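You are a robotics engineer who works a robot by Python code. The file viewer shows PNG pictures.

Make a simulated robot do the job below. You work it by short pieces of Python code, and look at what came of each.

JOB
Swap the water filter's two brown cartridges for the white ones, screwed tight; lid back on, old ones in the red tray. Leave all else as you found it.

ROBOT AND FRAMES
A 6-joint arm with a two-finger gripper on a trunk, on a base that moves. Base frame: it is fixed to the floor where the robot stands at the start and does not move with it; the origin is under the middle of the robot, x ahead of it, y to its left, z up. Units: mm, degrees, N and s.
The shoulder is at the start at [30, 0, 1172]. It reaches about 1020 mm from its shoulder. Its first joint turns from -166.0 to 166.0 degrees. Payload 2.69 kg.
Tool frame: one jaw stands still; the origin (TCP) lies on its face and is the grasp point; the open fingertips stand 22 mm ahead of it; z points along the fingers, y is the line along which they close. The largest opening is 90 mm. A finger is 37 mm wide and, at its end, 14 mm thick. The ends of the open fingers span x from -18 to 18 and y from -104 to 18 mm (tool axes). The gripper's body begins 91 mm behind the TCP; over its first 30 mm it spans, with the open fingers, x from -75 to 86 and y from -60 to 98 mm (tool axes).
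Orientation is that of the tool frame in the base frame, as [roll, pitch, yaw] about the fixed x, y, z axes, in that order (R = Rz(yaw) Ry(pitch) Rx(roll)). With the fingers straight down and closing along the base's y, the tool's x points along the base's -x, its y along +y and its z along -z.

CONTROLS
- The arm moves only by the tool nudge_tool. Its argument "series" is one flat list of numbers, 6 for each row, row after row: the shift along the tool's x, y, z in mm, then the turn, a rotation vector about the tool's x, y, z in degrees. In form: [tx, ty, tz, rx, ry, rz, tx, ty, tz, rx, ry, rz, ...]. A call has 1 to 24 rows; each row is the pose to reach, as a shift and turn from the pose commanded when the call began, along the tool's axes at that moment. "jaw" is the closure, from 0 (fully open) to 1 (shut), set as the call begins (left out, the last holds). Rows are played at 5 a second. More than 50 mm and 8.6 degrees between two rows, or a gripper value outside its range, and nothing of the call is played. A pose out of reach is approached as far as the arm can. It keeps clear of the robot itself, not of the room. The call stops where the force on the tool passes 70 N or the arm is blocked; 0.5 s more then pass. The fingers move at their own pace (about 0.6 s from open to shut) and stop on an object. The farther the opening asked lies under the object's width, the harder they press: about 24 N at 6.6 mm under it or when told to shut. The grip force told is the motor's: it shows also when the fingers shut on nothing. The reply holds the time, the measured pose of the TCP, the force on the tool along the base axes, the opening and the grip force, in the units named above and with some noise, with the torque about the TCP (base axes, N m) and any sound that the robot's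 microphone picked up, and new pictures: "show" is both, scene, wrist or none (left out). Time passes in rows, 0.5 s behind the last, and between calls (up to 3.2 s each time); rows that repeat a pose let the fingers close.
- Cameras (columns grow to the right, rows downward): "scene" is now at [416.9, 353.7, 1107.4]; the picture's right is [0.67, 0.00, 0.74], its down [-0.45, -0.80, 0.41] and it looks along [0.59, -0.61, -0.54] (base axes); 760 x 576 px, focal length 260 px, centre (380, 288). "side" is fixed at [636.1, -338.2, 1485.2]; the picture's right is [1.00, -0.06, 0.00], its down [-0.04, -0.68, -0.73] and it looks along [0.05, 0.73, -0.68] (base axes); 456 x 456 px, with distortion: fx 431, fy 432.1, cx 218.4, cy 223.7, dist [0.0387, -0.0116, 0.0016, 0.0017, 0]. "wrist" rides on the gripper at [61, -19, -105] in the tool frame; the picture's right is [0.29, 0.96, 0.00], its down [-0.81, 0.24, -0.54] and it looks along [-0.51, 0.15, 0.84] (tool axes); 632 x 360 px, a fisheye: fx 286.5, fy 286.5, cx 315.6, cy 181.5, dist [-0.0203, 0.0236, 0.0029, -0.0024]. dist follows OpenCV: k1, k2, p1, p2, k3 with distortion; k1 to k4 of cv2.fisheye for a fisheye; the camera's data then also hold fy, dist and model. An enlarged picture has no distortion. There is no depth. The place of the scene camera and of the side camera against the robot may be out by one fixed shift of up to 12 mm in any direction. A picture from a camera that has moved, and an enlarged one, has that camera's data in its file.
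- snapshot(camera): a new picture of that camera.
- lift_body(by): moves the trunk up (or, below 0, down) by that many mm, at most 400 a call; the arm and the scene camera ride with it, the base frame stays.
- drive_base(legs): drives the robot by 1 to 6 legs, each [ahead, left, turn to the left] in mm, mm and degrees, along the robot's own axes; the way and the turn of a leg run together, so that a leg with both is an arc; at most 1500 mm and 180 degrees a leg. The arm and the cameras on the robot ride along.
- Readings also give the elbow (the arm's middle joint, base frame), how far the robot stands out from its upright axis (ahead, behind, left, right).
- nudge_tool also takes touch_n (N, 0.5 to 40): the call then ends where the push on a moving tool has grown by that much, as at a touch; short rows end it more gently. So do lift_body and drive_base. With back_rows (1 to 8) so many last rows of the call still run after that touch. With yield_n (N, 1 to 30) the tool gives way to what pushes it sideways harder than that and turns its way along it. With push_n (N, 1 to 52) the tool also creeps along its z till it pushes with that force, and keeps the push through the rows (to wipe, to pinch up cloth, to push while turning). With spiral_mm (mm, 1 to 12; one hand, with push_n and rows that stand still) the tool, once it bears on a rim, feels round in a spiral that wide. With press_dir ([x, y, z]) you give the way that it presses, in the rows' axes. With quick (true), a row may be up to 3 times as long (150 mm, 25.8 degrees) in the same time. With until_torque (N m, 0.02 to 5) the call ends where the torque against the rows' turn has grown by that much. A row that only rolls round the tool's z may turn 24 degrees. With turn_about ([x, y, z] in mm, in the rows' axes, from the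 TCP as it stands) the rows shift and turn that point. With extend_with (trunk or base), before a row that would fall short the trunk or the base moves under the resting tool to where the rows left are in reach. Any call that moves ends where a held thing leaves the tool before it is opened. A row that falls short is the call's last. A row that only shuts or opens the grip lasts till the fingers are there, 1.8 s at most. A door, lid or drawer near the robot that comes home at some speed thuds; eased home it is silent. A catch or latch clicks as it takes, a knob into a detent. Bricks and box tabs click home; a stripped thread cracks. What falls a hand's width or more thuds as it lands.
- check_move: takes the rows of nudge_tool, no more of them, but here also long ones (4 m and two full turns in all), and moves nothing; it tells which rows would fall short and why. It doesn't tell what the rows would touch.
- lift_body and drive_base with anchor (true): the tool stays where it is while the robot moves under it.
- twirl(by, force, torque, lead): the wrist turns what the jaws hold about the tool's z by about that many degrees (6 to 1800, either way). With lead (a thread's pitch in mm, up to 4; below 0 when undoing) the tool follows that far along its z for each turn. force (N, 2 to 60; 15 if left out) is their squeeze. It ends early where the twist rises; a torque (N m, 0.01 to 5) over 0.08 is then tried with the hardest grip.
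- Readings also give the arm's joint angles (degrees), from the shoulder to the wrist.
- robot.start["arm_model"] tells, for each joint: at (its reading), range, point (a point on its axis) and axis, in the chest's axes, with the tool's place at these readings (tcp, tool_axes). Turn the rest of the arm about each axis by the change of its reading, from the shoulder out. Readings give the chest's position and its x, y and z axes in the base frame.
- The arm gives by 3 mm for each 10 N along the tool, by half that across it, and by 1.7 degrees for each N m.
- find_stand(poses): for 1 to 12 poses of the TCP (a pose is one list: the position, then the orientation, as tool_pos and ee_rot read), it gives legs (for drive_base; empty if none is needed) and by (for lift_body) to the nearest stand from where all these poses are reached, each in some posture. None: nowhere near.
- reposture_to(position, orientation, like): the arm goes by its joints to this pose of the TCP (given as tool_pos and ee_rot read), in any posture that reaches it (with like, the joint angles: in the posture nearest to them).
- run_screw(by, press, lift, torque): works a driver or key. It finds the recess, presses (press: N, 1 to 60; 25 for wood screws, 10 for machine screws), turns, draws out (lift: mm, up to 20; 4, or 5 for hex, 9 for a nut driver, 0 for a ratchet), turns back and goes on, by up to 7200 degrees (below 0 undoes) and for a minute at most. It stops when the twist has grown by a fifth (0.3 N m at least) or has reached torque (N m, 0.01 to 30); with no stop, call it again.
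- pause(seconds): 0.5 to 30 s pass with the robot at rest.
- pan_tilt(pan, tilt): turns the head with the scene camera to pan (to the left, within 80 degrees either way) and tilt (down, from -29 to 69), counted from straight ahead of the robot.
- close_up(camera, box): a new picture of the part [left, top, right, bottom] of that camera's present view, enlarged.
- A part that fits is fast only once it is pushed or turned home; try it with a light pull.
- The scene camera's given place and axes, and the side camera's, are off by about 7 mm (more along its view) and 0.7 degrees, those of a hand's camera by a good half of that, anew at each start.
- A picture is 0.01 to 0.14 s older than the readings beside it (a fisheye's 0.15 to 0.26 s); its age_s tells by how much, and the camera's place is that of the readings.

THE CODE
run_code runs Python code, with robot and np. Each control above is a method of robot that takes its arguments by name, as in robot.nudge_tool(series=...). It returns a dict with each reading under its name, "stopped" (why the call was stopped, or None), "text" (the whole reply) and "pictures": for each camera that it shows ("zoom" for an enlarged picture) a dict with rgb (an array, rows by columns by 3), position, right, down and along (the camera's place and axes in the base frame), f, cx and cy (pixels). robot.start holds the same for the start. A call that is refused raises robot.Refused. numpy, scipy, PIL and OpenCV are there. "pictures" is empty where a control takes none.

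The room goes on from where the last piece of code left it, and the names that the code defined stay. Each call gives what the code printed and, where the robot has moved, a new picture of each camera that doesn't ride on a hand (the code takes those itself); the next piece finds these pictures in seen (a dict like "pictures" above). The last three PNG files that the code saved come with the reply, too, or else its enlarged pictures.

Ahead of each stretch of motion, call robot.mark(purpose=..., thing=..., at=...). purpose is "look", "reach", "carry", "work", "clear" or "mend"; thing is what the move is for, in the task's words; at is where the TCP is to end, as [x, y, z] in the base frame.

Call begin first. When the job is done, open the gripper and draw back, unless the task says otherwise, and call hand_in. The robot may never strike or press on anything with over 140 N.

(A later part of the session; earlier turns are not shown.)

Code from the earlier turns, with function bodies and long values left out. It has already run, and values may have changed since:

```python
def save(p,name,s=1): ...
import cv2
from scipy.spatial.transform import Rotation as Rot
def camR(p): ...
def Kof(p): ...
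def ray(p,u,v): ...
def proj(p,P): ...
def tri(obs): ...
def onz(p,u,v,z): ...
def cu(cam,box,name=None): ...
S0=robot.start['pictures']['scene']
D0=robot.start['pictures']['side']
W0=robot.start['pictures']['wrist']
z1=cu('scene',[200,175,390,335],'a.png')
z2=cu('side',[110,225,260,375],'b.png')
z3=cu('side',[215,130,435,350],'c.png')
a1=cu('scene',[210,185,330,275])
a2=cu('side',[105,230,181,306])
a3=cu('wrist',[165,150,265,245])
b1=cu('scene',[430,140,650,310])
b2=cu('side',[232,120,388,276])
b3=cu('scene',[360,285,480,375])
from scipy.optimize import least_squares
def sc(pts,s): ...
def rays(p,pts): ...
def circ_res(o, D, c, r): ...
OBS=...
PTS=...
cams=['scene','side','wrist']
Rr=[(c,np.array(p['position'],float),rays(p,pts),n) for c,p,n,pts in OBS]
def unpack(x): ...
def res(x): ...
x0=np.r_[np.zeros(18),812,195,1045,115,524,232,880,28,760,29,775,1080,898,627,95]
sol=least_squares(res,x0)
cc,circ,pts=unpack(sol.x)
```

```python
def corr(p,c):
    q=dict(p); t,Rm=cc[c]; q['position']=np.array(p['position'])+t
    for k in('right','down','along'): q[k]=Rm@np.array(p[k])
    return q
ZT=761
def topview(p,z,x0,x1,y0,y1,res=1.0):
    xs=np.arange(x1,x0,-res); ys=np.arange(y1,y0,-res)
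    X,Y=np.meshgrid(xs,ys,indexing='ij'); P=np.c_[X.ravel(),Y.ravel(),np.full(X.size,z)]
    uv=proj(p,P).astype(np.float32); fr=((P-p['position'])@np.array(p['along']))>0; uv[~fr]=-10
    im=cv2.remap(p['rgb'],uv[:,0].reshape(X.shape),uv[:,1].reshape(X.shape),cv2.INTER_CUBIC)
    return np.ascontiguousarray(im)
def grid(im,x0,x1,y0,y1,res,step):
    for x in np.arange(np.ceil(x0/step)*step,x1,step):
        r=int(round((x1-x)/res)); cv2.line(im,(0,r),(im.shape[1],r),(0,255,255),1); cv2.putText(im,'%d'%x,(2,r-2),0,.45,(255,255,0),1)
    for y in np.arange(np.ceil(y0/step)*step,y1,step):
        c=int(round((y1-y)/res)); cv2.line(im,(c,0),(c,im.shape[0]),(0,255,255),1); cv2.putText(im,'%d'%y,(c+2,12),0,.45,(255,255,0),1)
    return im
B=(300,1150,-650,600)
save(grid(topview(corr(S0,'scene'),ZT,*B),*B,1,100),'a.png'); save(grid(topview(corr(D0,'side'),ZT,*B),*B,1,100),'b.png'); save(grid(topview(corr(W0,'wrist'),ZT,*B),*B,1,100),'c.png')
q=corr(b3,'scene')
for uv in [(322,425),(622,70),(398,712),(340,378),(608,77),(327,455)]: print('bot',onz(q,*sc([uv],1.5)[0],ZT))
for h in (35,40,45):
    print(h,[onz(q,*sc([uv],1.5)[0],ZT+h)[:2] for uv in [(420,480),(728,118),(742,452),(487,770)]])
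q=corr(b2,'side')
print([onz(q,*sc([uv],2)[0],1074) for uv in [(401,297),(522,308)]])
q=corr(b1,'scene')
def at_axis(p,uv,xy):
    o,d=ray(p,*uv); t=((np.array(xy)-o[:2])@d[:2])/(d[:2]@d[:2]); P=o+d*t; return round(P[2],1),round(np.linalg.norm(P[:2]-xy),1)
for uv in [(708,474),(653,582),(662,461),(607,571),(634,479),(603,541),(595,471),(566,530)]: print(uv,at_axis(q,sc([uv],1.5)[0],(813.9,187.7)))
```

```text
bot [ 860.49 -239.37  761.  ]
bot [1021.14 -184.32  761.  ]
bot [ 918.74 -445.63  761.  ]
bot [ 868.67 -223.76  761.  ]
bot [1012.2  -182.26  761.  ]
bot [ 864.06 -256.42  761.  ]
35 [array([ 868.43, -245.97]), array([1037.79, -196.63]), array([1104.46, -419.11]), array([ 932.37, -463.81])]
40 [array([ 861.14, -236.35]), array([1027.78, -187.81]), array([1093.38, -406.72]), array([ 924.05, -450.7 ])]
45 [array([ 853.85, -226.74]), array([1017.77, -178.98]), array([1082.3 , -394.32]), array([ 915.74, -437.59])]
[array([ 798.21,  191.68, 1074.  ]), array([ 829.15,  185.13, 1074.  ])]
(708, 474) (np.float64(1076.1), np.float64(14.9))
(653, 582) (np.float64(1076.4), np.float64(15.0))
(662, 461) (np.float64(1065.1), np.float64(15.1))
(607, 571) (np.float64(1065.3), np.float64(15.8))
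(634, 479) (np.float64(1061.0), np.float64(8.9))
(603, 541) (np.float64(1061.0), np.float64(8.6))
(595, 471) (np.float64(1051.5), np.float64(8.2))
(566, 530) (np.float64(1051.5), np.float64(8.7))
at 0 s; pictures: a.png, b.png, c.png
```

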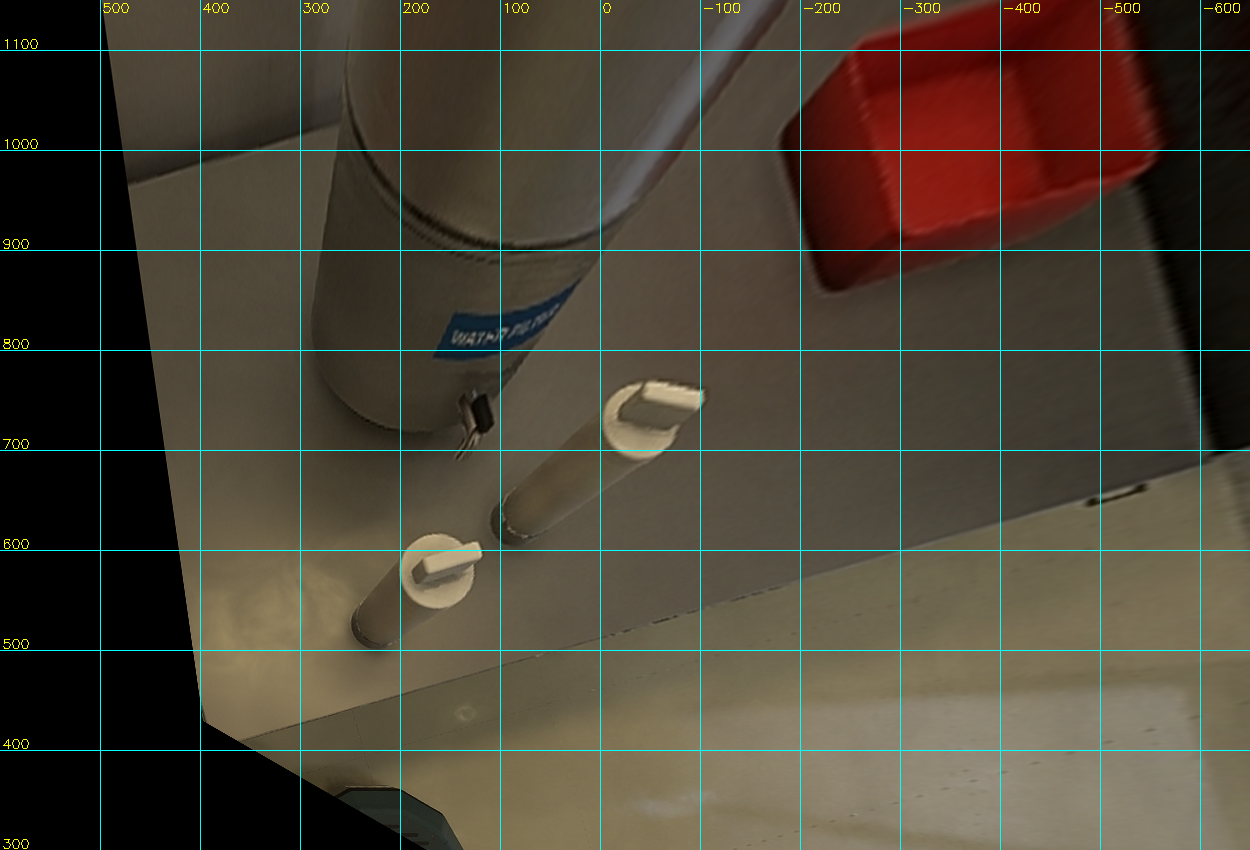

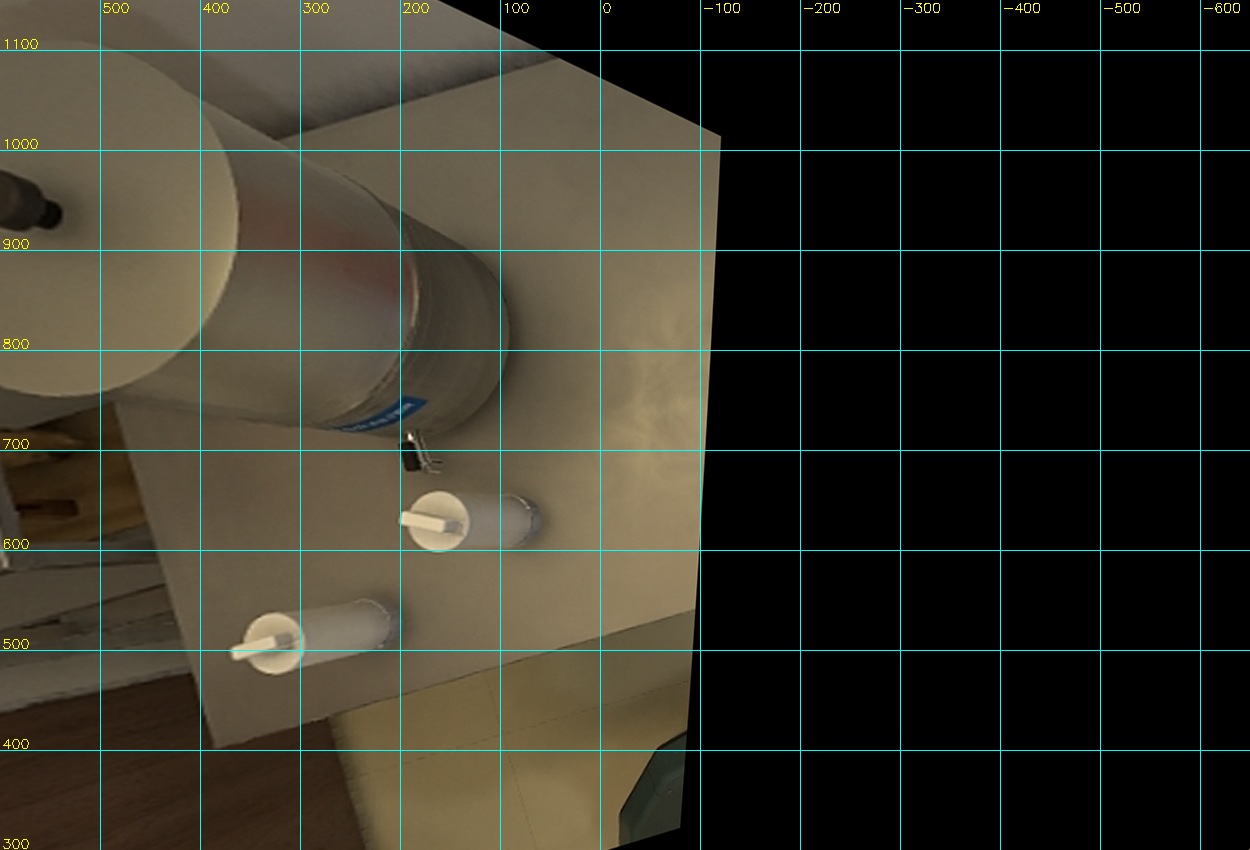

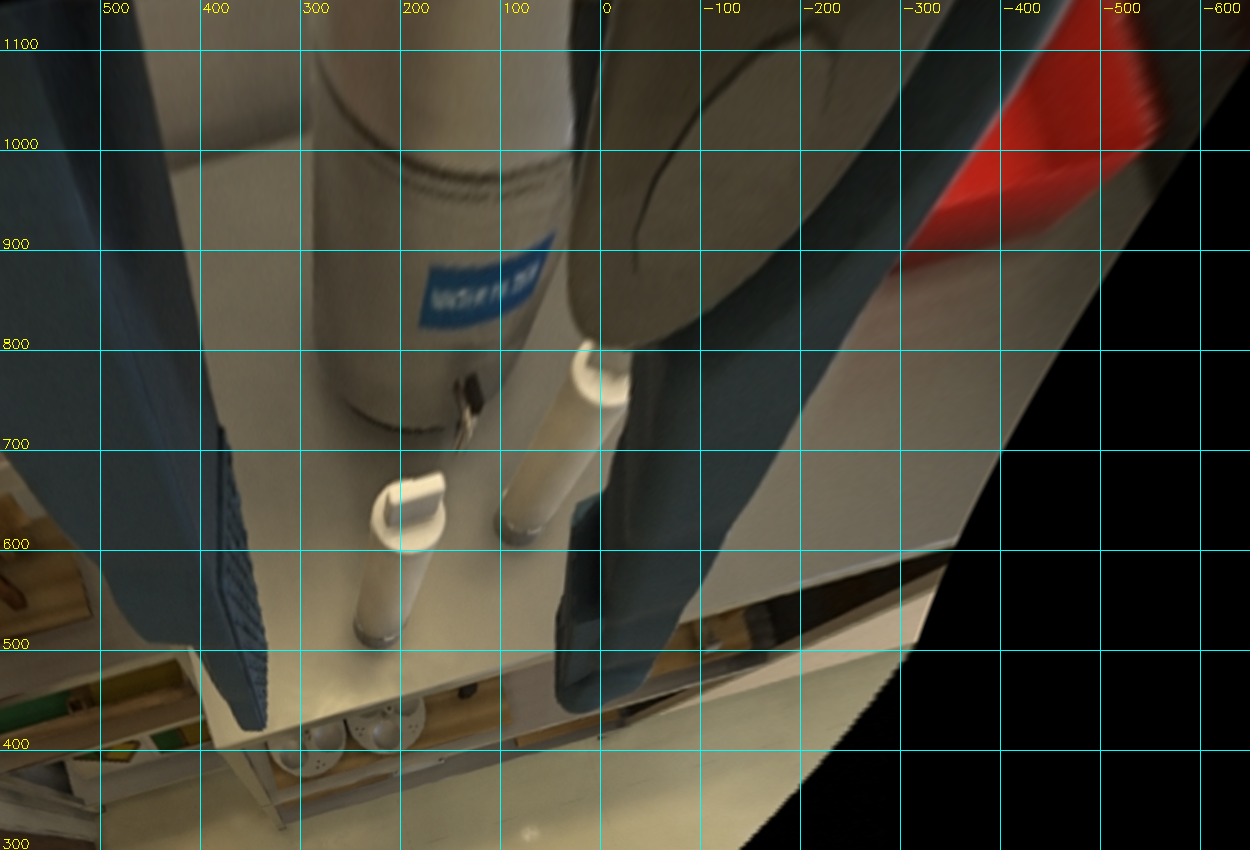

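```python
e=cu('side',[0,0,130,220]); save(e,'a.png',2)
print(proj(e,[S0['position'],W0['position'],robot.start['tool_pos']])*2)
poses=[[814,188,1075,180,0,180],[850,200,1200,180,0,180],[850,200,1000,180,0,180],[527,223,890,180,0,180],[631,84,890,180,0,180],[730,-170,790,180,0,180],[950,-280,890,180,0,180],[970,-370,890,180,0,180]]
print(robot.find_stand(poses=poses))
```

```text
[[353.74 482.52]
 [-48.48 546.68]
 [207.39 734.21]]
{'stopped': None, 'text': 'legs: None\nby: None', 'legs': None, 'by': None, 'pictures': {}}
at 0 s; pictures: scene, side, a.png
```

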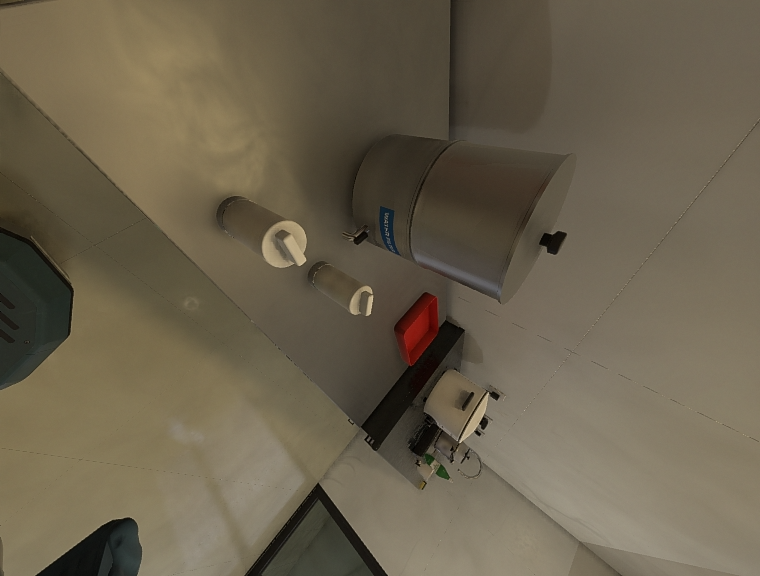

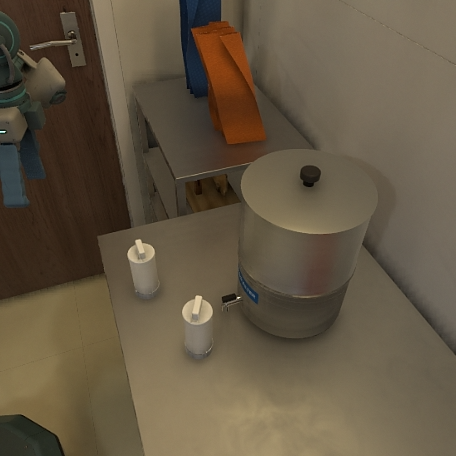

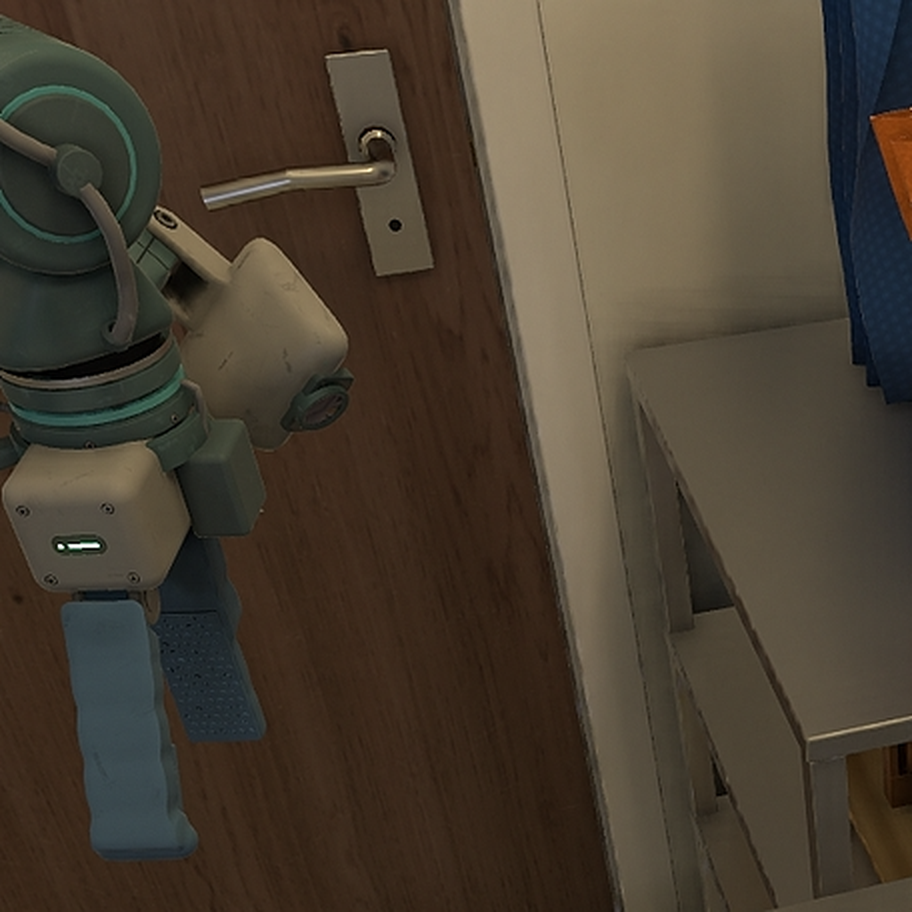

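```python
for sub in ([0],[0,1,2],[0,1,2,3,4,5],[6],[6,7],[0,2,6],[0,6]):
    r=robot.find_stand(poses=[poses[i] for i in sub]); print(sub,r['legs'],r['by'])
AM=robot.start['arm_model']
def fk_chest(q):
    T=np.eye(4); pts=[]
    for i in range(7):
        a=np.array(AM['axis'][i],float); p=np.array(AM['point'][i],float)
        pts.append(T[:3,:3]@p+T[:3,3])
        if np.linalg.norm(a)<.5: continue
        Rm=Rot.from_rotvec(a/np.linalg.norm(a)*np.radians(q[i]-AM['at'][i])).as_matrix()
        M=np.eye(4);M[:3,:3]=Rm;M[:3,3]=p-Rm@p;T=T@M
    return T[:3,:3]@np.array(AM['tcp'])+T[:3,3],T[:3,:3]@np.array(AM['tool_axes']).T,pts
def Rdown(yaw): return Rot.from_euler('xyz',[180,0,180+yaw],degrees=True).as_matrix()
idx=[0,1,3,4,5,6]; lo=np.array([AM['range'][i][0] for i in idx]);hi=np.array([AM['range'][i][1] for i in idx])
def ik(P,Rm,chest,head,q0=None):
    C=Rot.from_euler('z',head,degrees=True).as_matrix(); Pc=C.T@(np.array(P)-chest);Rc=C.T@Rm
    def f(x):
        q=np.zeros(7);q[idx]=x;p,r,_=fk_chest(q); return np.r_[p-Pc,300*Rot.from_matrix(r@Rc.T).as_rotvec()]
    x0=np.array([-np.degrees(np.arctan2(Pc[1],Pc[0]-28)),50,70,0,60,0]) if q0 is None else np.array(q0)[idx]
    s=least_squares(f,np.clip(x0,lo+.1,hi-.1),bounds=(lo,hi)); return s.x,np.linalg.norm(s.fun)
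for base,head,lift in [((215,-190),16,80),((200,-150),0,100),((230,-190),16,120)]:
    print(base,head,lift)
    for p in poses:
        q,e_=ik(p[:3],Rdown(0),np.array([base[0]+6,base[1]+1,1171+lift]),head); print(p[:3],q,round(e_,1))
e=cu('scene',[0,200,200,420]); save(e,'a.png',1)
```

```text
[0] [[225.0, -75.0, 0.0]] 100.0
[0, 1, 2] [[225.0, -75.0, 0.0]] 100.0
[0, 1, 2, 3, 4, 5] [[225.0, -75.0, 0.0]] 100.0
[6] [[300.0, -375.0, 0.0]] 0.0
[6, 7] [[300.0, -375.0, 0.0]] 0.0
[0, 2, 6] [[225.0, -75.0, 0.0]] 0.0
[0, 6] [[225.0, -75.0, 0.0]] 0.0
(215, -190) 16 80
[814, 188, 1075] [-17.26  50.75  71.49  -0.05  57.9   33.3 ] 0.0
[850, 200, 1200] [-16.49  50.88  51.33  -0.05  77.92  32.5 ] 0.0
[850, 200, 1000] [-16.48  62.21  60.56  -0.06  57.36  32.51] 0.0
[527, 223, 890] [-39.52  51.67 110.93   0.01  17.54  55.52] 0.0
[631, 84, 890] [-18.89  50.28 115.66  -0.2   14.2   35.08] 0.0
[730, -170, 790] [ 14.5   64.5  106.34  -0.73   9.25   2.22] 0.0
[950, -280, 890] [23.89 71.92 58.52 -0.16 49.63 -7.78] 0.0
[970, -370, 890] [ 30.54  79.13  42.39  -0.15  58.54 -14.46] 0.0
(200, -150) 0 100
[814, 188, 1075] [-30.28  51.56  73.3   -0.02  55.29  30.3 ] 0.0
[850, 200, 1200] [-29.65  50.55  55.04  -0.01  74.54  29.66] 0.0
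[850, 200, 1000] [-29.65  63.23  61.84  -0.02  55.07  29.67] 0.0
[527, 223, 890] [-51.89  53.4  113.13   0.14  13.6   51.76] 0.0
[631, 84, 890] [-30.58  52.77 115.58  -0.1   11.79  30.68] 0.0
[730, -170, 790] [  2.26  67.79 101.92  -0.53  10.4   -1.74] 0.0
[950, -280, 890] [ 10.25  77.6   49.34  -0.13  53.16 -10.17] 0.0
[970, -370, 890] [ 16.6   90.78  20.6   -0.12  68.7  -16.56] 0.0
(230, -190) 16 120
[814, 188, 1075] [-17.97  52.08  75.73  -0.06  52.32  34.01] 0.0
[850, 200, 1200] [-17.15  49.72  59.72  -0.05  70.69  33.17] 0.0
[850, 200, 1000] [-17.13  63.76  64.21  -0.06  52.16  33.17] 0.0
[527, 223, 890] [-40.99  56.53 110.3    0.03  13.31  56.97] 0.0
[631, 84, 890] [-19.96  55.26 115.61  -0.29   9.26  36.25] 0.0
[730, -170, 790] [ 14.46  69.51 105.35  -1.29   5.23   2.82] 0.0
[950, -280, 890] [24.06 74.18 60.86 -0.18 45.02 -7.93] 0.0
[970, -370, 890] [ 30.84  80.68  45.84  -0.16  53.53 -14.74] 0.0
at 0 s; pictures: scene, side, a.png
```

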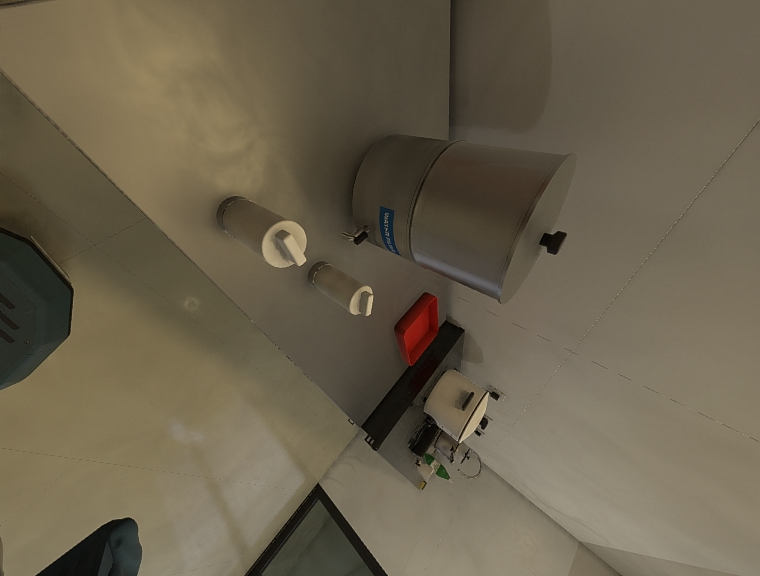

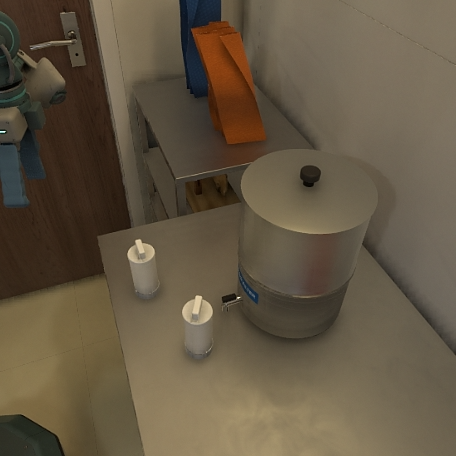

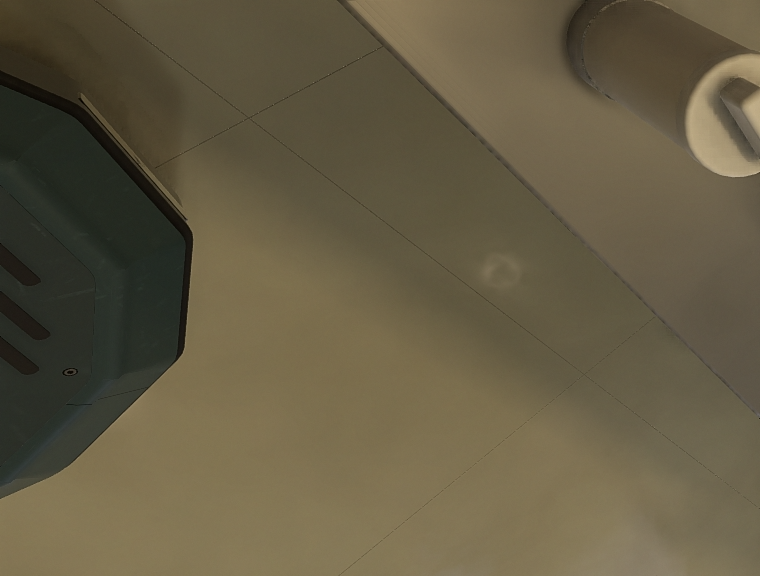

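```python
for row in ([-60,50,0,0,0,0],[-100,80,0,0,0,0],[-200,150,150,0,0,0],[-250,50,-100,0,0,0]):
    print(robot.check_move(series=row)['text'])
q=corr(e,'scene')
for z in (30,60,120):
    print(z,[onz(q,*uv,z)[:2] for uv in [(85,105),(192,232),(183,357),(68,468)]])
e2=cu('wrist',[0,50,150,170]); save(e2,'a.png',1.5)
e3=cu('scene',[270,340,430,460]); save(e3,'b.png',1.2)
```

```text
every row is in reach
every row is in reach
every row is in reach
every row is in reach
30 [array([255.95,  36.98]), array([ 251.92, -119.76]), array([ 170.69, -260.85]), array([  36.17, -336.52])]
60 [array([260.36,  45.78]), array([ 256.43, -106.59]), array([ 177.47, -243.76]), array([  46.69, -317.32])]
120 [array([269.17,  63.38]), array([265.47, -80.26]), array([ 191.02, -209.57]), array([  67.74, -278.92])]
at 0 s; pictures: scene, side, a.png, b.png
```

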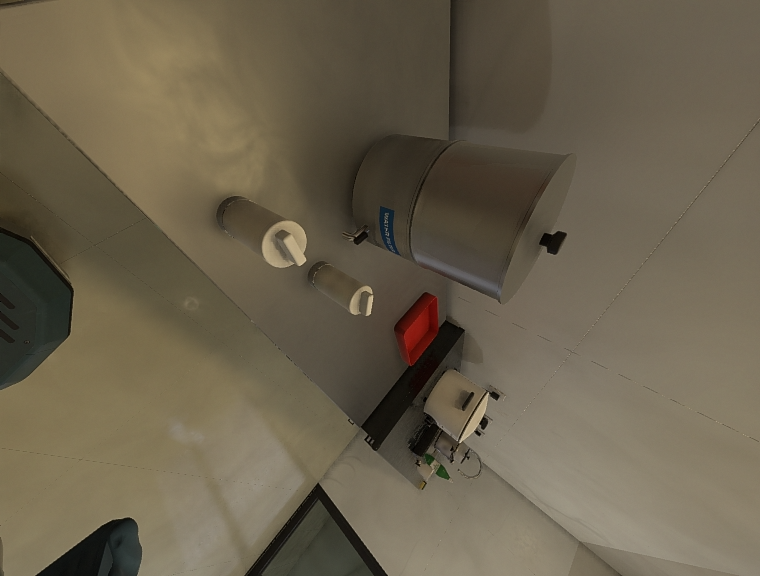

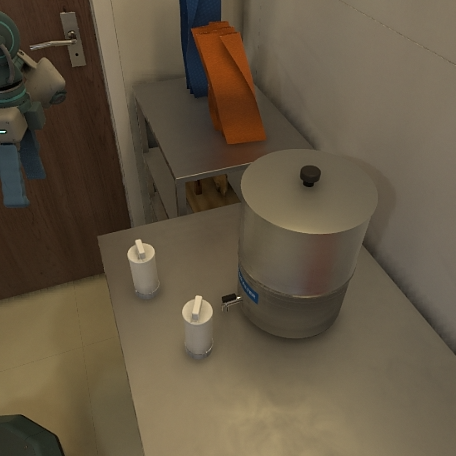

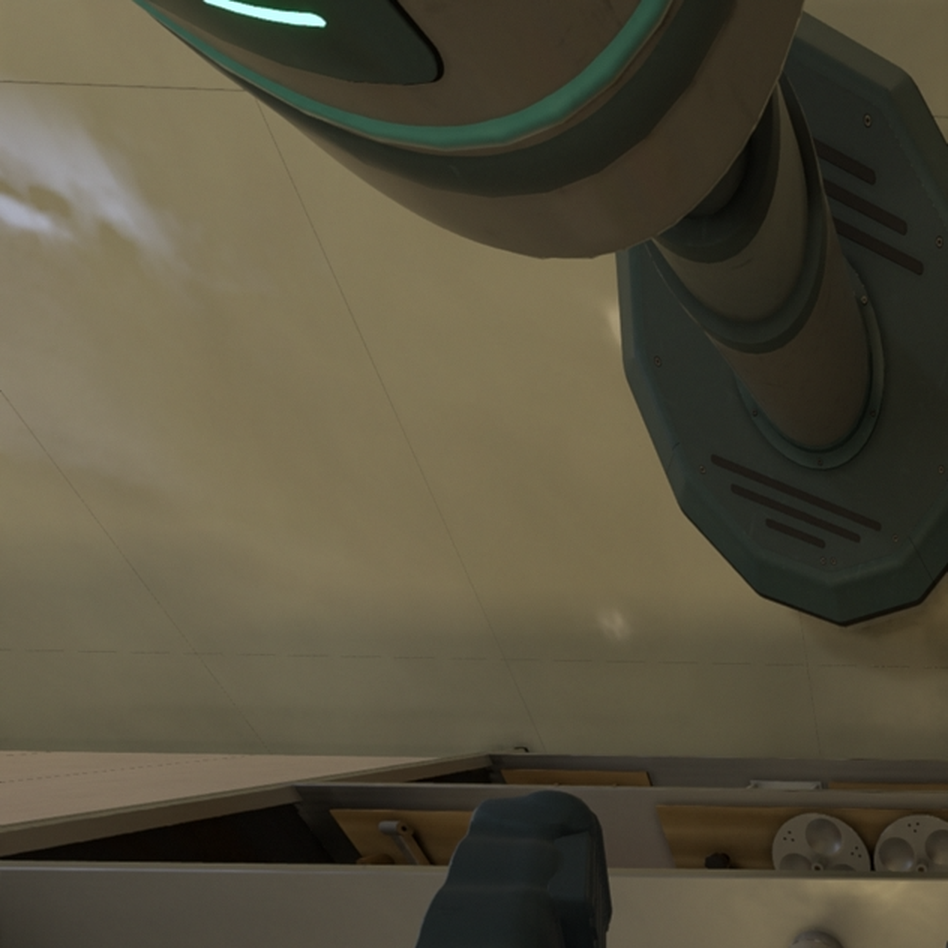

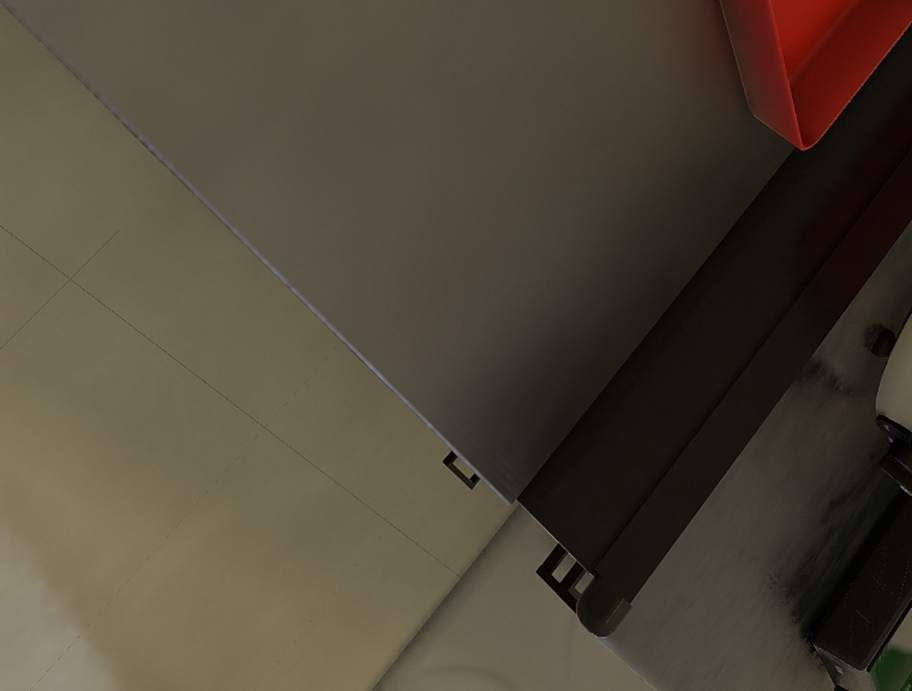

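```python
last=robot.start
def show(r):
    global last
    if 'tool_pos' in r: last=r
    skip=('pictures','text','elbow','stands out','chest axes','head pan, tilt')
    print({k:v for k,v in r.items() if k not in skip}); return r
robot.mark(purpose='reach',thing='lid',at=[568,140,1113])
show(robot.lift_body(by=100))
r=show(robot.drive_base(legs=[[228,-172,0]]))
W1=robot.snapshot(camera='wrist')['pictures']['wrist']; save(W1,'w.png',2)
```

```text
{'stopped': None, 'time': 1.8, 'tool_pos': [340.7, 310.9, 1113.5], 'ee_rot': [-180.0, -0.1, 180.0], 'contact_force': [0.9, -1.2, -0.8], 'wrist_torque': [0.02, 0.0, 0.03], 'grip_width': 89.9, 'finger_force': 0.0, 'joint angles': [-45.0, 21.6, 0.0, 122.7, 0.0, 35.7, 45.0], 'trunk travel left (down, up)': [-340.0, 200.0], 'robot x, y, heading': [-3.6, 0.5, 0.1], 'chest position': [3.2, 1.0, 1270.5]}
{'stopped': None, 'time': 4.1, 'tool_pos': [567.3, 139.6, 1113.2], 'ee_rot': [-179.8, -0.3, -179.7], 'contact_force': [0.7, 0.2, -0.5], 'wrist_torque': [-0.01, 0.04, 0.01], 'grip_width': 89.9, 'finger_force': 0.1, 'joint angles': [-45.0, 21.6, 0.0, 122.7, 0.0, 35.8, 45.0], 'trunk travel left (down, up)': [-340.0, 200.0], 'robot x, y, heading': [225.6, -171.7, 0.3], 'chest position': [231.3, -170.9, 1270.4]}
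at 4 s; pictures: scene, side, w.png
```

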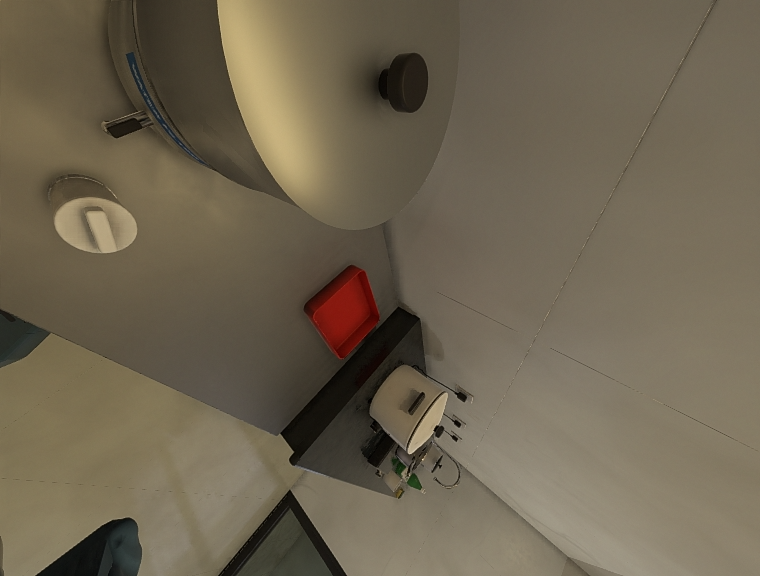

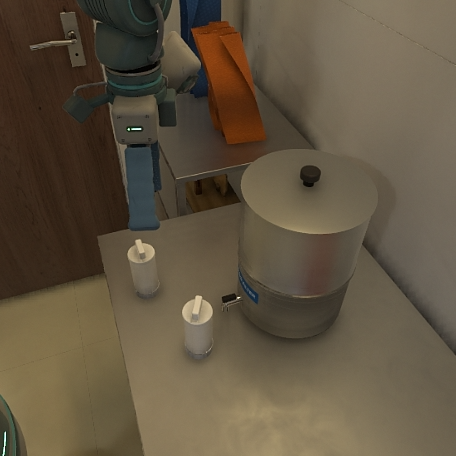

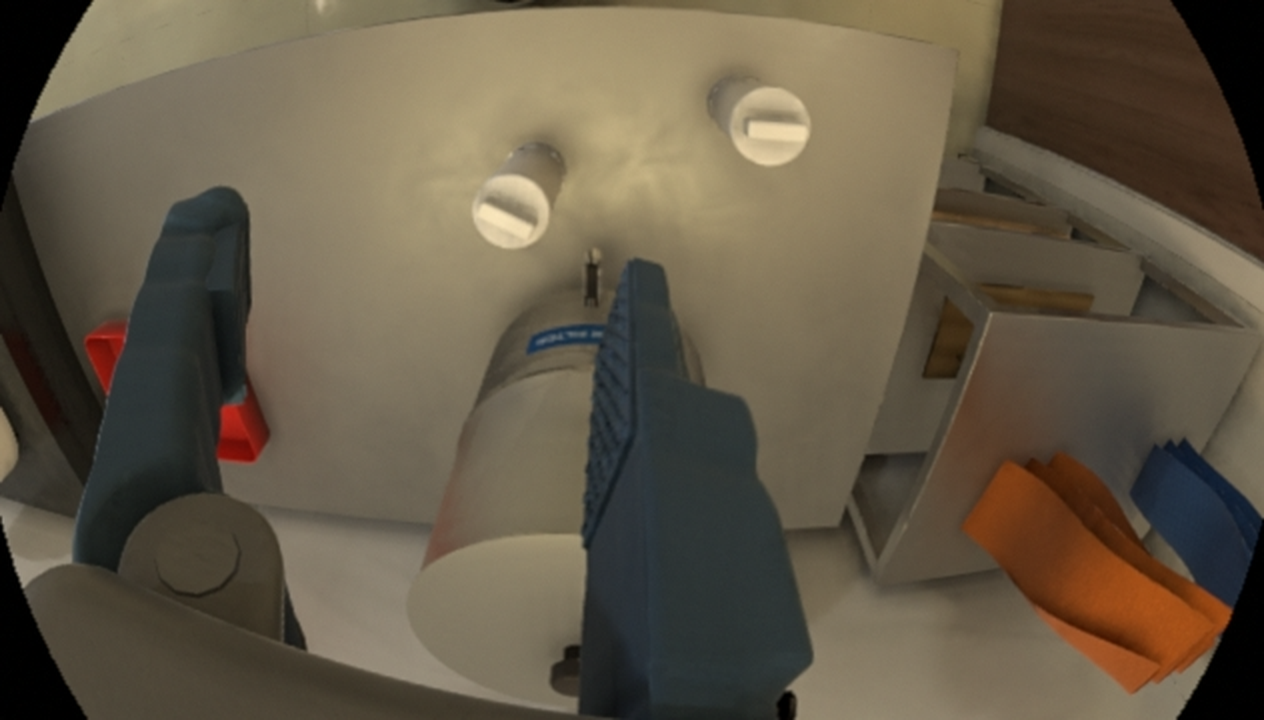

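```python
R1=last; S1=seen['scene']
c1=cu('wrist',[345,30,415,95]); c2=cu('wrist',[225,65,295,130]); c3=cu('scene',[35,160,160,265]); c4=cu('scene',[210,0,510,240]); c5=cu('wrist',[195,255,305,360]); c6=cu('side',[160,285,236,361]); c7=cu('scene',[280,255,420,370])
def tile(ps,name,n=2):
    ims=[p['rgb'] if isinstance(p,dict) else p for p in ps]; h=max(i.shape[0] for i in ims); w=max(i.shape[1] for i in ims)
    rows=(len(ims)+n-1)//n; out=np.zeros((rows*h,n*w,3),np.uint8)
    for k,i in enumerate(ims): out[k//n*h:k//n*h+i.shape[0],k%n*w:k%n*w+i.shape[1]]=i
    save(out,name); return (w,h)
print(tile([c1,c2],'a.png'),tile([c3,c4],'b.png'),tile([c5,c6],'c.png'))
for z in (c1,c2,c3,c4,c5,W1): print({a:(b if a!='rgb' else b.shape) for a,b in z.items()})
```

```text
(632, 632) (760, 576) (632, 632)
{'position': array([ 509.1,  120.5, 1220. ]), 'right': array([-0.29,  0.96, -0.  ]), 'down': array([0.81, 0.25, 0.53]), 'along': array([ 0.51,  0.15, -0.85]), 'f': 2084.4, 'cx': -216.7, 'cy': 1284.5, 'age_s': 0.239, 'rgb': (632, 632, 3)}
{'position': array([ 509.1,  120.5, 1220. ]), 'right': array([-0.29,  0.96, -0.  ]), 'down': array([0.81, 0.25, 0.53]), 'along': array([ 0.51,  0.15, -0.85]), 'f': 2288.4, 'cx': 798.9, 'cy': 1037.5, 'age_s': 0.239, 'rgb': (632, 632, 3)}
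{'position': array([ 644.6,  183.7, 1207. ]), 'right': array([0.68, 0.  , 0.74]), 'down': array([-0.44, -0.8 ,  0.41]), 'along': array([ 0.59, -0.6 , -0.54]), 'f': 1424.9, 'cx': 1929.7, 'cy': 702.2, 'age_s': 0.048, 'rgb': (576, 760, 3)}
{'position': array([ 644.6,  183.7, 1207. ]), 'right': array([0.68, 0.  , 0.74]), 'down': array([-0.44, -0.8 ,  0.41]), 'along': array([ 0.59, -0.6 , -0.54]), 'f': 623.4, 'cx': 428.0, 'cy': 691.2, 'age_s': 0.048, 'rgb': (576, 760, 3)}
{'position': array([ 509.1,  120.5, 1220. ]), 'right': array([-0.29,  0.96, -0.  ]), 'down': array([0.81, 0.25, 0.53]), 'along': array([ 0.51,  0.15, -0.85]), 'f': 1223.0, 'cx': 661.0, 'cy': -321.4, 'age_s': 0.239, 'rgb': (632, 632, 3)}
{'position': array([ 509.1,  120.5, 1220. ]), 'right': array([-0.29,  0.96, -0.  ]), 'down': array([0.81, 0.25, 0.53]), 'along': array([ 0.51,  0.15, -0.85]), 'f': 286.5, 'cx': 315.6, 'cy': 181.5, 'fy': 286.5, 'dist': array([-0.02,  0.02,  0.  , -0.  ]), 'model': 'fisheye', 'age_s': 0.239, 'rgb': (360, 632, 3)}
at 4 s; pictures: a.png, b.png, c.png
```

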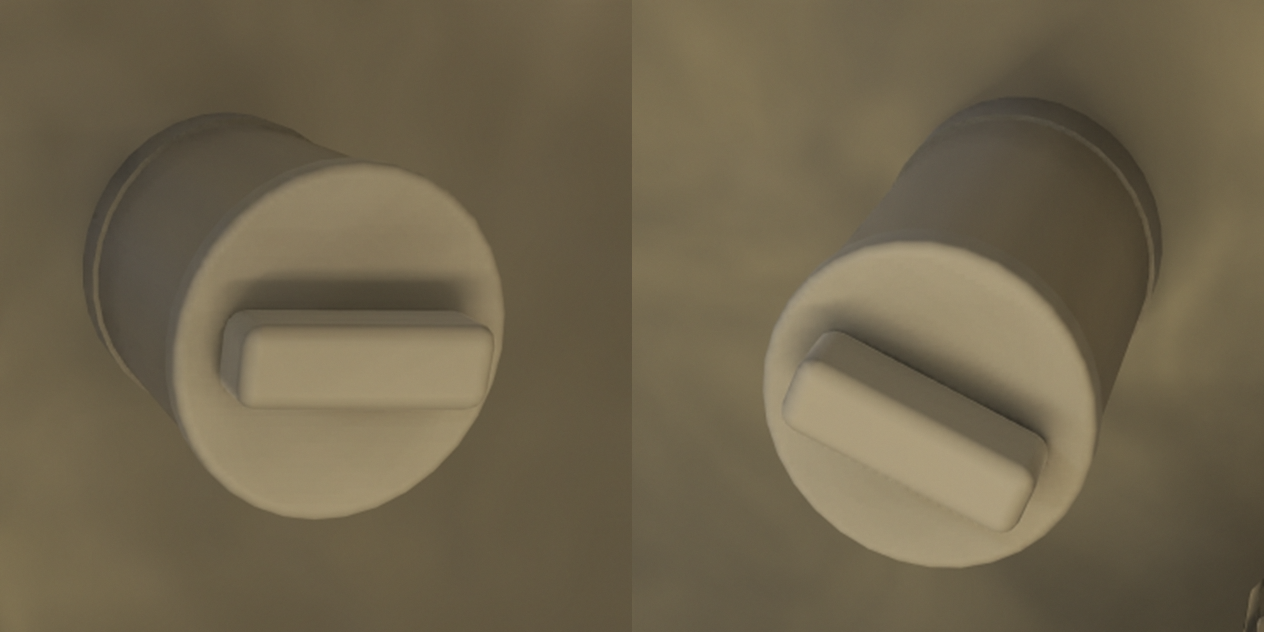

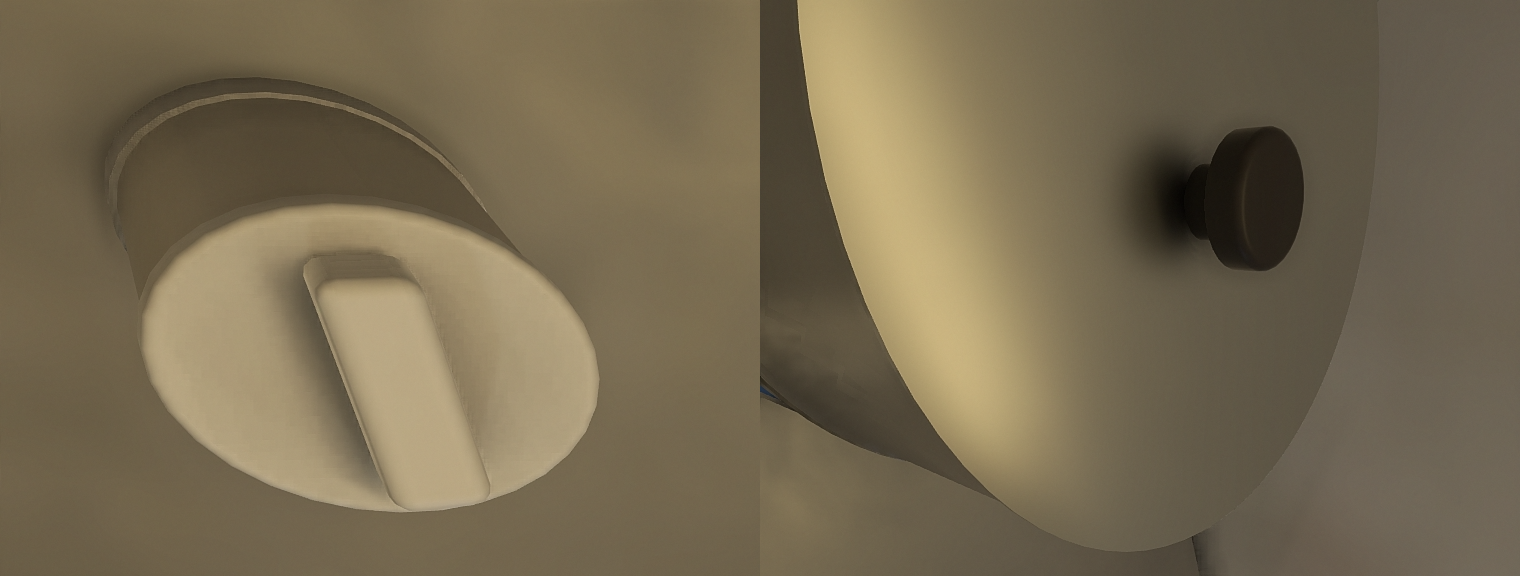

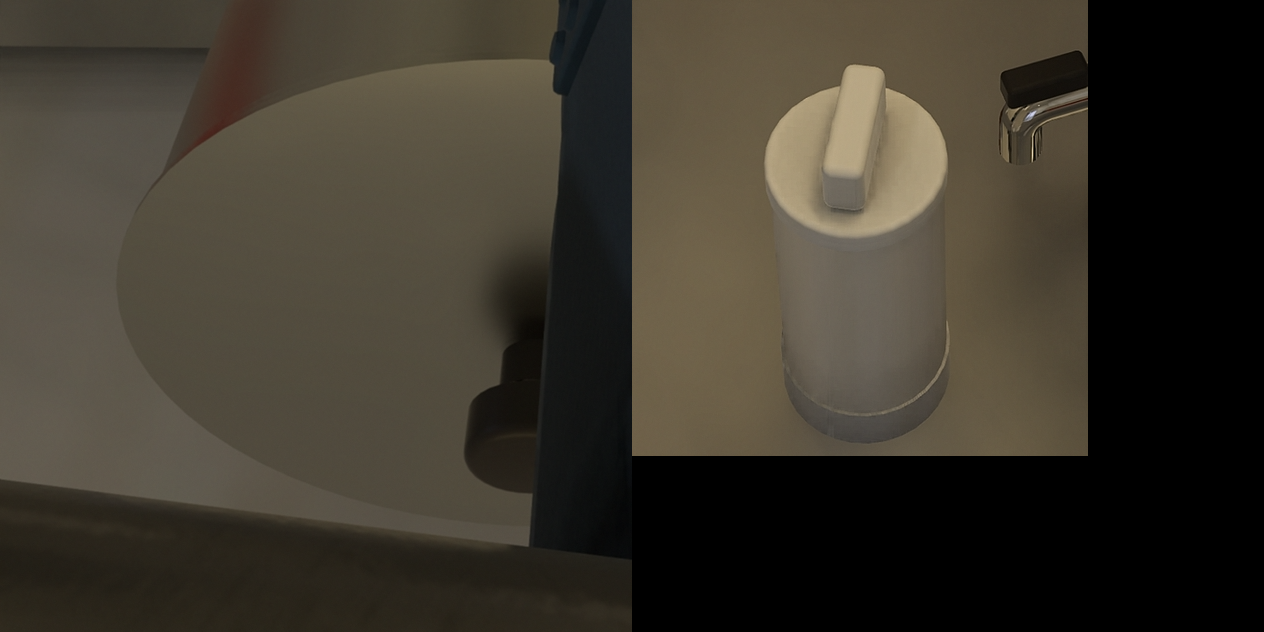

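```python
def off(pts,du,dv=0): return [(u-du,v-dv) for u,v in pts]
OB=[(c,p,n,pts,c+'0') for c,p,n,pts in OBS]+[
('wrist',c1,'capA',[(173,368),(187,290),(231,220),(290,178),(360,164),(430,181),(478,226),(504,310),(470,430),(410,490),(320,519),(245,502),(193,450)],'w1'),
('wrist',c1,'botA',[(222,112),(165,127),(115,170),(90,220),(83,265),(91,320)],'w1'),
('wrist',c2,'capB',off([(764,380),(785,308),(840,257),(910,240),(990,259),(1055,310),(1090,375),(1096,440),(1075,505),(1020,552),(945,568),(870,550),(810,506),(775,445)],632),'w1'),
('wrist',c2,'botB',off([(950,118),(1015,97),(1080,113),(1130,157),(1161,235)],632),'w1'),
('wrist',c5,'lid',[(520,59),(420,66),(320,89),(220,133),(150,192),(117,282),(140,360),(200,428),(280,476),(380,508),(480,524)],'w1'),
('scene',c3,'capB',[(141,330),(165,268),(230,221),(330,204),(440,221),(530,264),(585,323),(599,380),(580,440),(520,490),(400,512),(290,495),(200,444),(153,385)],'s1'),
('scene',c3,'botB',[(106,160),(130,115),(180,87),(250,77),(330,90),(400,122)],'s1'),
('scene',c4,'lid',off([(798,10),(810,110),(840,230),(890,360),(950,450),(1020,515),(1125,552),(1220,521),(1300,427),(1350,300),(1375,170),(1379,50)],760),'s1'),
('side',c6,'capB',off([(765,160),(780,120),(820,91),(900,93),(933,121),(947,160),(933,203),(900,229),(856,238),(810,229),(777,200)],632),'side0'),
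('side',c6,'botB',off([(790,398),(820,432),(865,443),(910,432),(942,400)],632),'side0'),
]
PT=[(n,c,p,uv,c+'0') for n,ob in zip(['knob','tabA','tabB'],PTS) for c,p,uv in ob]+[('tabA','wrist',c1,(366,366),'w1'),('tabB','wrist',c2,(908-632,446),'w1'),('tabB','scene',c3,(403,397),'s1'),('tabB','side',c6,(854-632,120),'side0'),('knob','scene',c4,(1272-760,199),'s1')]
PAR=dict(lx=814,ly=188,lz=1046,lr=107,ax=527,ay=223,bx=631,by=84,cz=870,cr=25.6,tz=761,br=26,rz=776,kz=1076,tabz=889)
CIRC={'lid':lambda P:((P['lx'],P['ly'],P['lz']),P['lr']),
'capA':lambda P:((P['ax'],P['ay'],P['cz']),P['cr']),'botA':lambda P:((P['ax'],P['ay'],P['tz']),P['br']),'ringA':lambda P:((P['ax'],P['ay'],P['rz']),P['br']),
'capB':lambda P:((P['bx'],P['by'],P['cz']),P['cr']),'botB':lambda P:((P['bx'],P['by'],P['tz']),P['br'])}
POINT={'knob':lambda P:(P['lx'],P['ly'],P['kz']),'tabA':lambda P:(P['ax'],P['ay'],P['tabz']),'tabB':lambda P:(P['bx'],P['by'],P['tabz'])}
CAL={c:np.zeros(6) for c in cams}; EXTRA=[]
def corr(p,c,cal=None):
    v=(cal or CAL)[c]; Rc=camR(p); Rn=Rc@Rot.from_rotvec(np.radians(v[3:])).as_matrix()
    q=dict(p); q['position']=np.array(p['position'])+Rc@v[:3]; q['right'],q['down'],q['along']=Rn.T; return q
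def circ_res(o,D,c,r):
    c=np.array(c,float); t=(c[2]-o[2])/D[:,2]; X=o+D*t[:,None]-c
    th=np.arctan2(X[:,1],X[:,0])
    for _ in range(2):
        C=c+r*np.c_[np.cos(th),np.sin(th),0*th]-o; T=np.c_[-np.sin(th),np.cos(th),0*th]
        a=np.cross(C,D); b=r*np.cross(T,D); th=th-np.clip((a*b).sum(1)/(b*b).sum(1),-.1,.1)
    C=c+r*np.c_[np.cos(th),np.sin(th),0*th]-o; T=np.c_[-np.sin(th),np.cos(th),0*th]
    n=np.cross(D,T); n/=np.linalg.norm(n,axis=1)[:,None]; return (C*n).sum(1)
def BA(verbose=True):
    global PAR,CAL,SH
    keys=list(PAR); shots=sorted({o[4] for o in OB}|{o[4] for o in PT})
    pre=[(c,np.array(p['position'],float),camR(p),rays(p,pts)@camR(p),n,s) for c,p,n,pts,s in OB]
    prp=[(c,np.array(p['position'],float),camR(p),rays(p,[uv])@camR(p),n,s) for n,c,p,uv,s in PT]
    def un(x):
        return {c:x[6*i:6*i+6] for i,c in enumerate(cams)},dict(zip(keys,x[18:18+len(keys)])),{s:x[18+len(keys)+6*i:24+len(keys)+6*i] for i,s in enumerate(shots)}
    def f(x,dbg=False):
        cal,P,sh=un(x); out=[]
        RM={c:Rot.from_rotvec(np.radians(cal[c][3:])).as_matrix() for c in cams}; RS={s:Rot.from_rotvec(np.radians(sh[s][3:])).as_matrix() for s in shots}
        for c,o,Rc,D,n,s in pre:
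            e=circ_res(o+Rc@cal[c][:3]+sh[s][:3],D@(RS[s]@Rc@RM[c]).T,*CIRC[n](P)); out.append(e/.35)
            if dbg and np.sqrt((e**2).mean())>.35: print(s,n,np.sqrt((e**2).mean()).round(2))
        for c,o,Rc,D,n,s in prp:
            e=np.cross(np.array(POINT[n](P))-o-Rc@cal[c][:3]-sh[s][:3],RS[s]@Rc@RM[c]@D[0]); out.append(e/.6)
            if dbg and np.linalg.norm(e)>.7: print(s,n,np.linalg.norm(e).round(2))
        for c in cams:
            sg=(7,.5) if c!='wrist' else (2.5,.3); out+=[cal[c][:3]/sg[0],cal[c][3:]/sg[1]]
        for s in shots: out+=[sh[s][:3]/.5,sh[s][3:]/.07]
        for ex in EXTRA: out.append(np.atleast_1d(ex(P,cal)))
        return np.concatenate(out)
    x0=np.r_[np.concatenate([CAL[c] for c in cams]),[PAR[k] for k in keys],np.zeros(6*len(shots))]
    s=least_squares(f,x0,loss='soft_l1',f_scale=2); CAL,PAR,SH=un(s.x); sd=np.sqrt(np.diag(np.linalg.pinv(s.jac.T@s.jac)))
    if verbose:
        f(s.x,True); print(CAL); print('wrist sd',sd[12:18]); print(', '.join('%s %.1f±%.1f'%(k,PAR[k],sd[18+i]) for i,k in enumerate(keys))); print({k:v for k,v in SH.items()})
BA()
```

```text
scene0 lid 0.42
side0 capA 0.42
scene0 knob 0.96
side0 knob 0.76
s1 tabB 0.71
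{'scene': array([-1.38, -1.56,  0.2 , -0.11,  0.12, -0.29]), 'side': array([ 6.  , 12.37, -2.18, -0.4 ,  0.15, -0.24]), 'wrist': array([ 1.1 ,  0.18, -0.94, -0.47,  0.63, -0.16])}
wrist sd [2.34 2.28 2.31 0.09 0.12 0.11]
lx 822.2±2.5, ly 188.1±2.5, lz 1043.1±2.4, lr 108.1±0.3, ax 531.6±2.4, ay 223.7±2.4, bx 636.2±2.4, by 82.9±2.4, cz 865.5±2.5, cr 26.0±0.1, tz 755.0±2.6, br 26.1±0.1, rz 770.4±2.6, kz 1074.0±2.4, tabz 884.5±2.5
{'s1': array([ 0.14, -0.36, -0.05, -0.02, -0.02,  0.02]), 'scene0': array([-0.14,  0.37,  0.04,  0.01,  0.02, -0.02]), 'side0': array([ 0.03, -0.04, -0.03, -0.01, -0.  ,  0.  ]), 'w1': array([-0.51,  0.28,  0.16,  0.02,  0.06,  0.03]), 'wrist0': array([ 0.47, -0.24, -0.12,  0.  , -0.08, -0.01])}
at 4 s; pictures: none, as the robot has not moved
```

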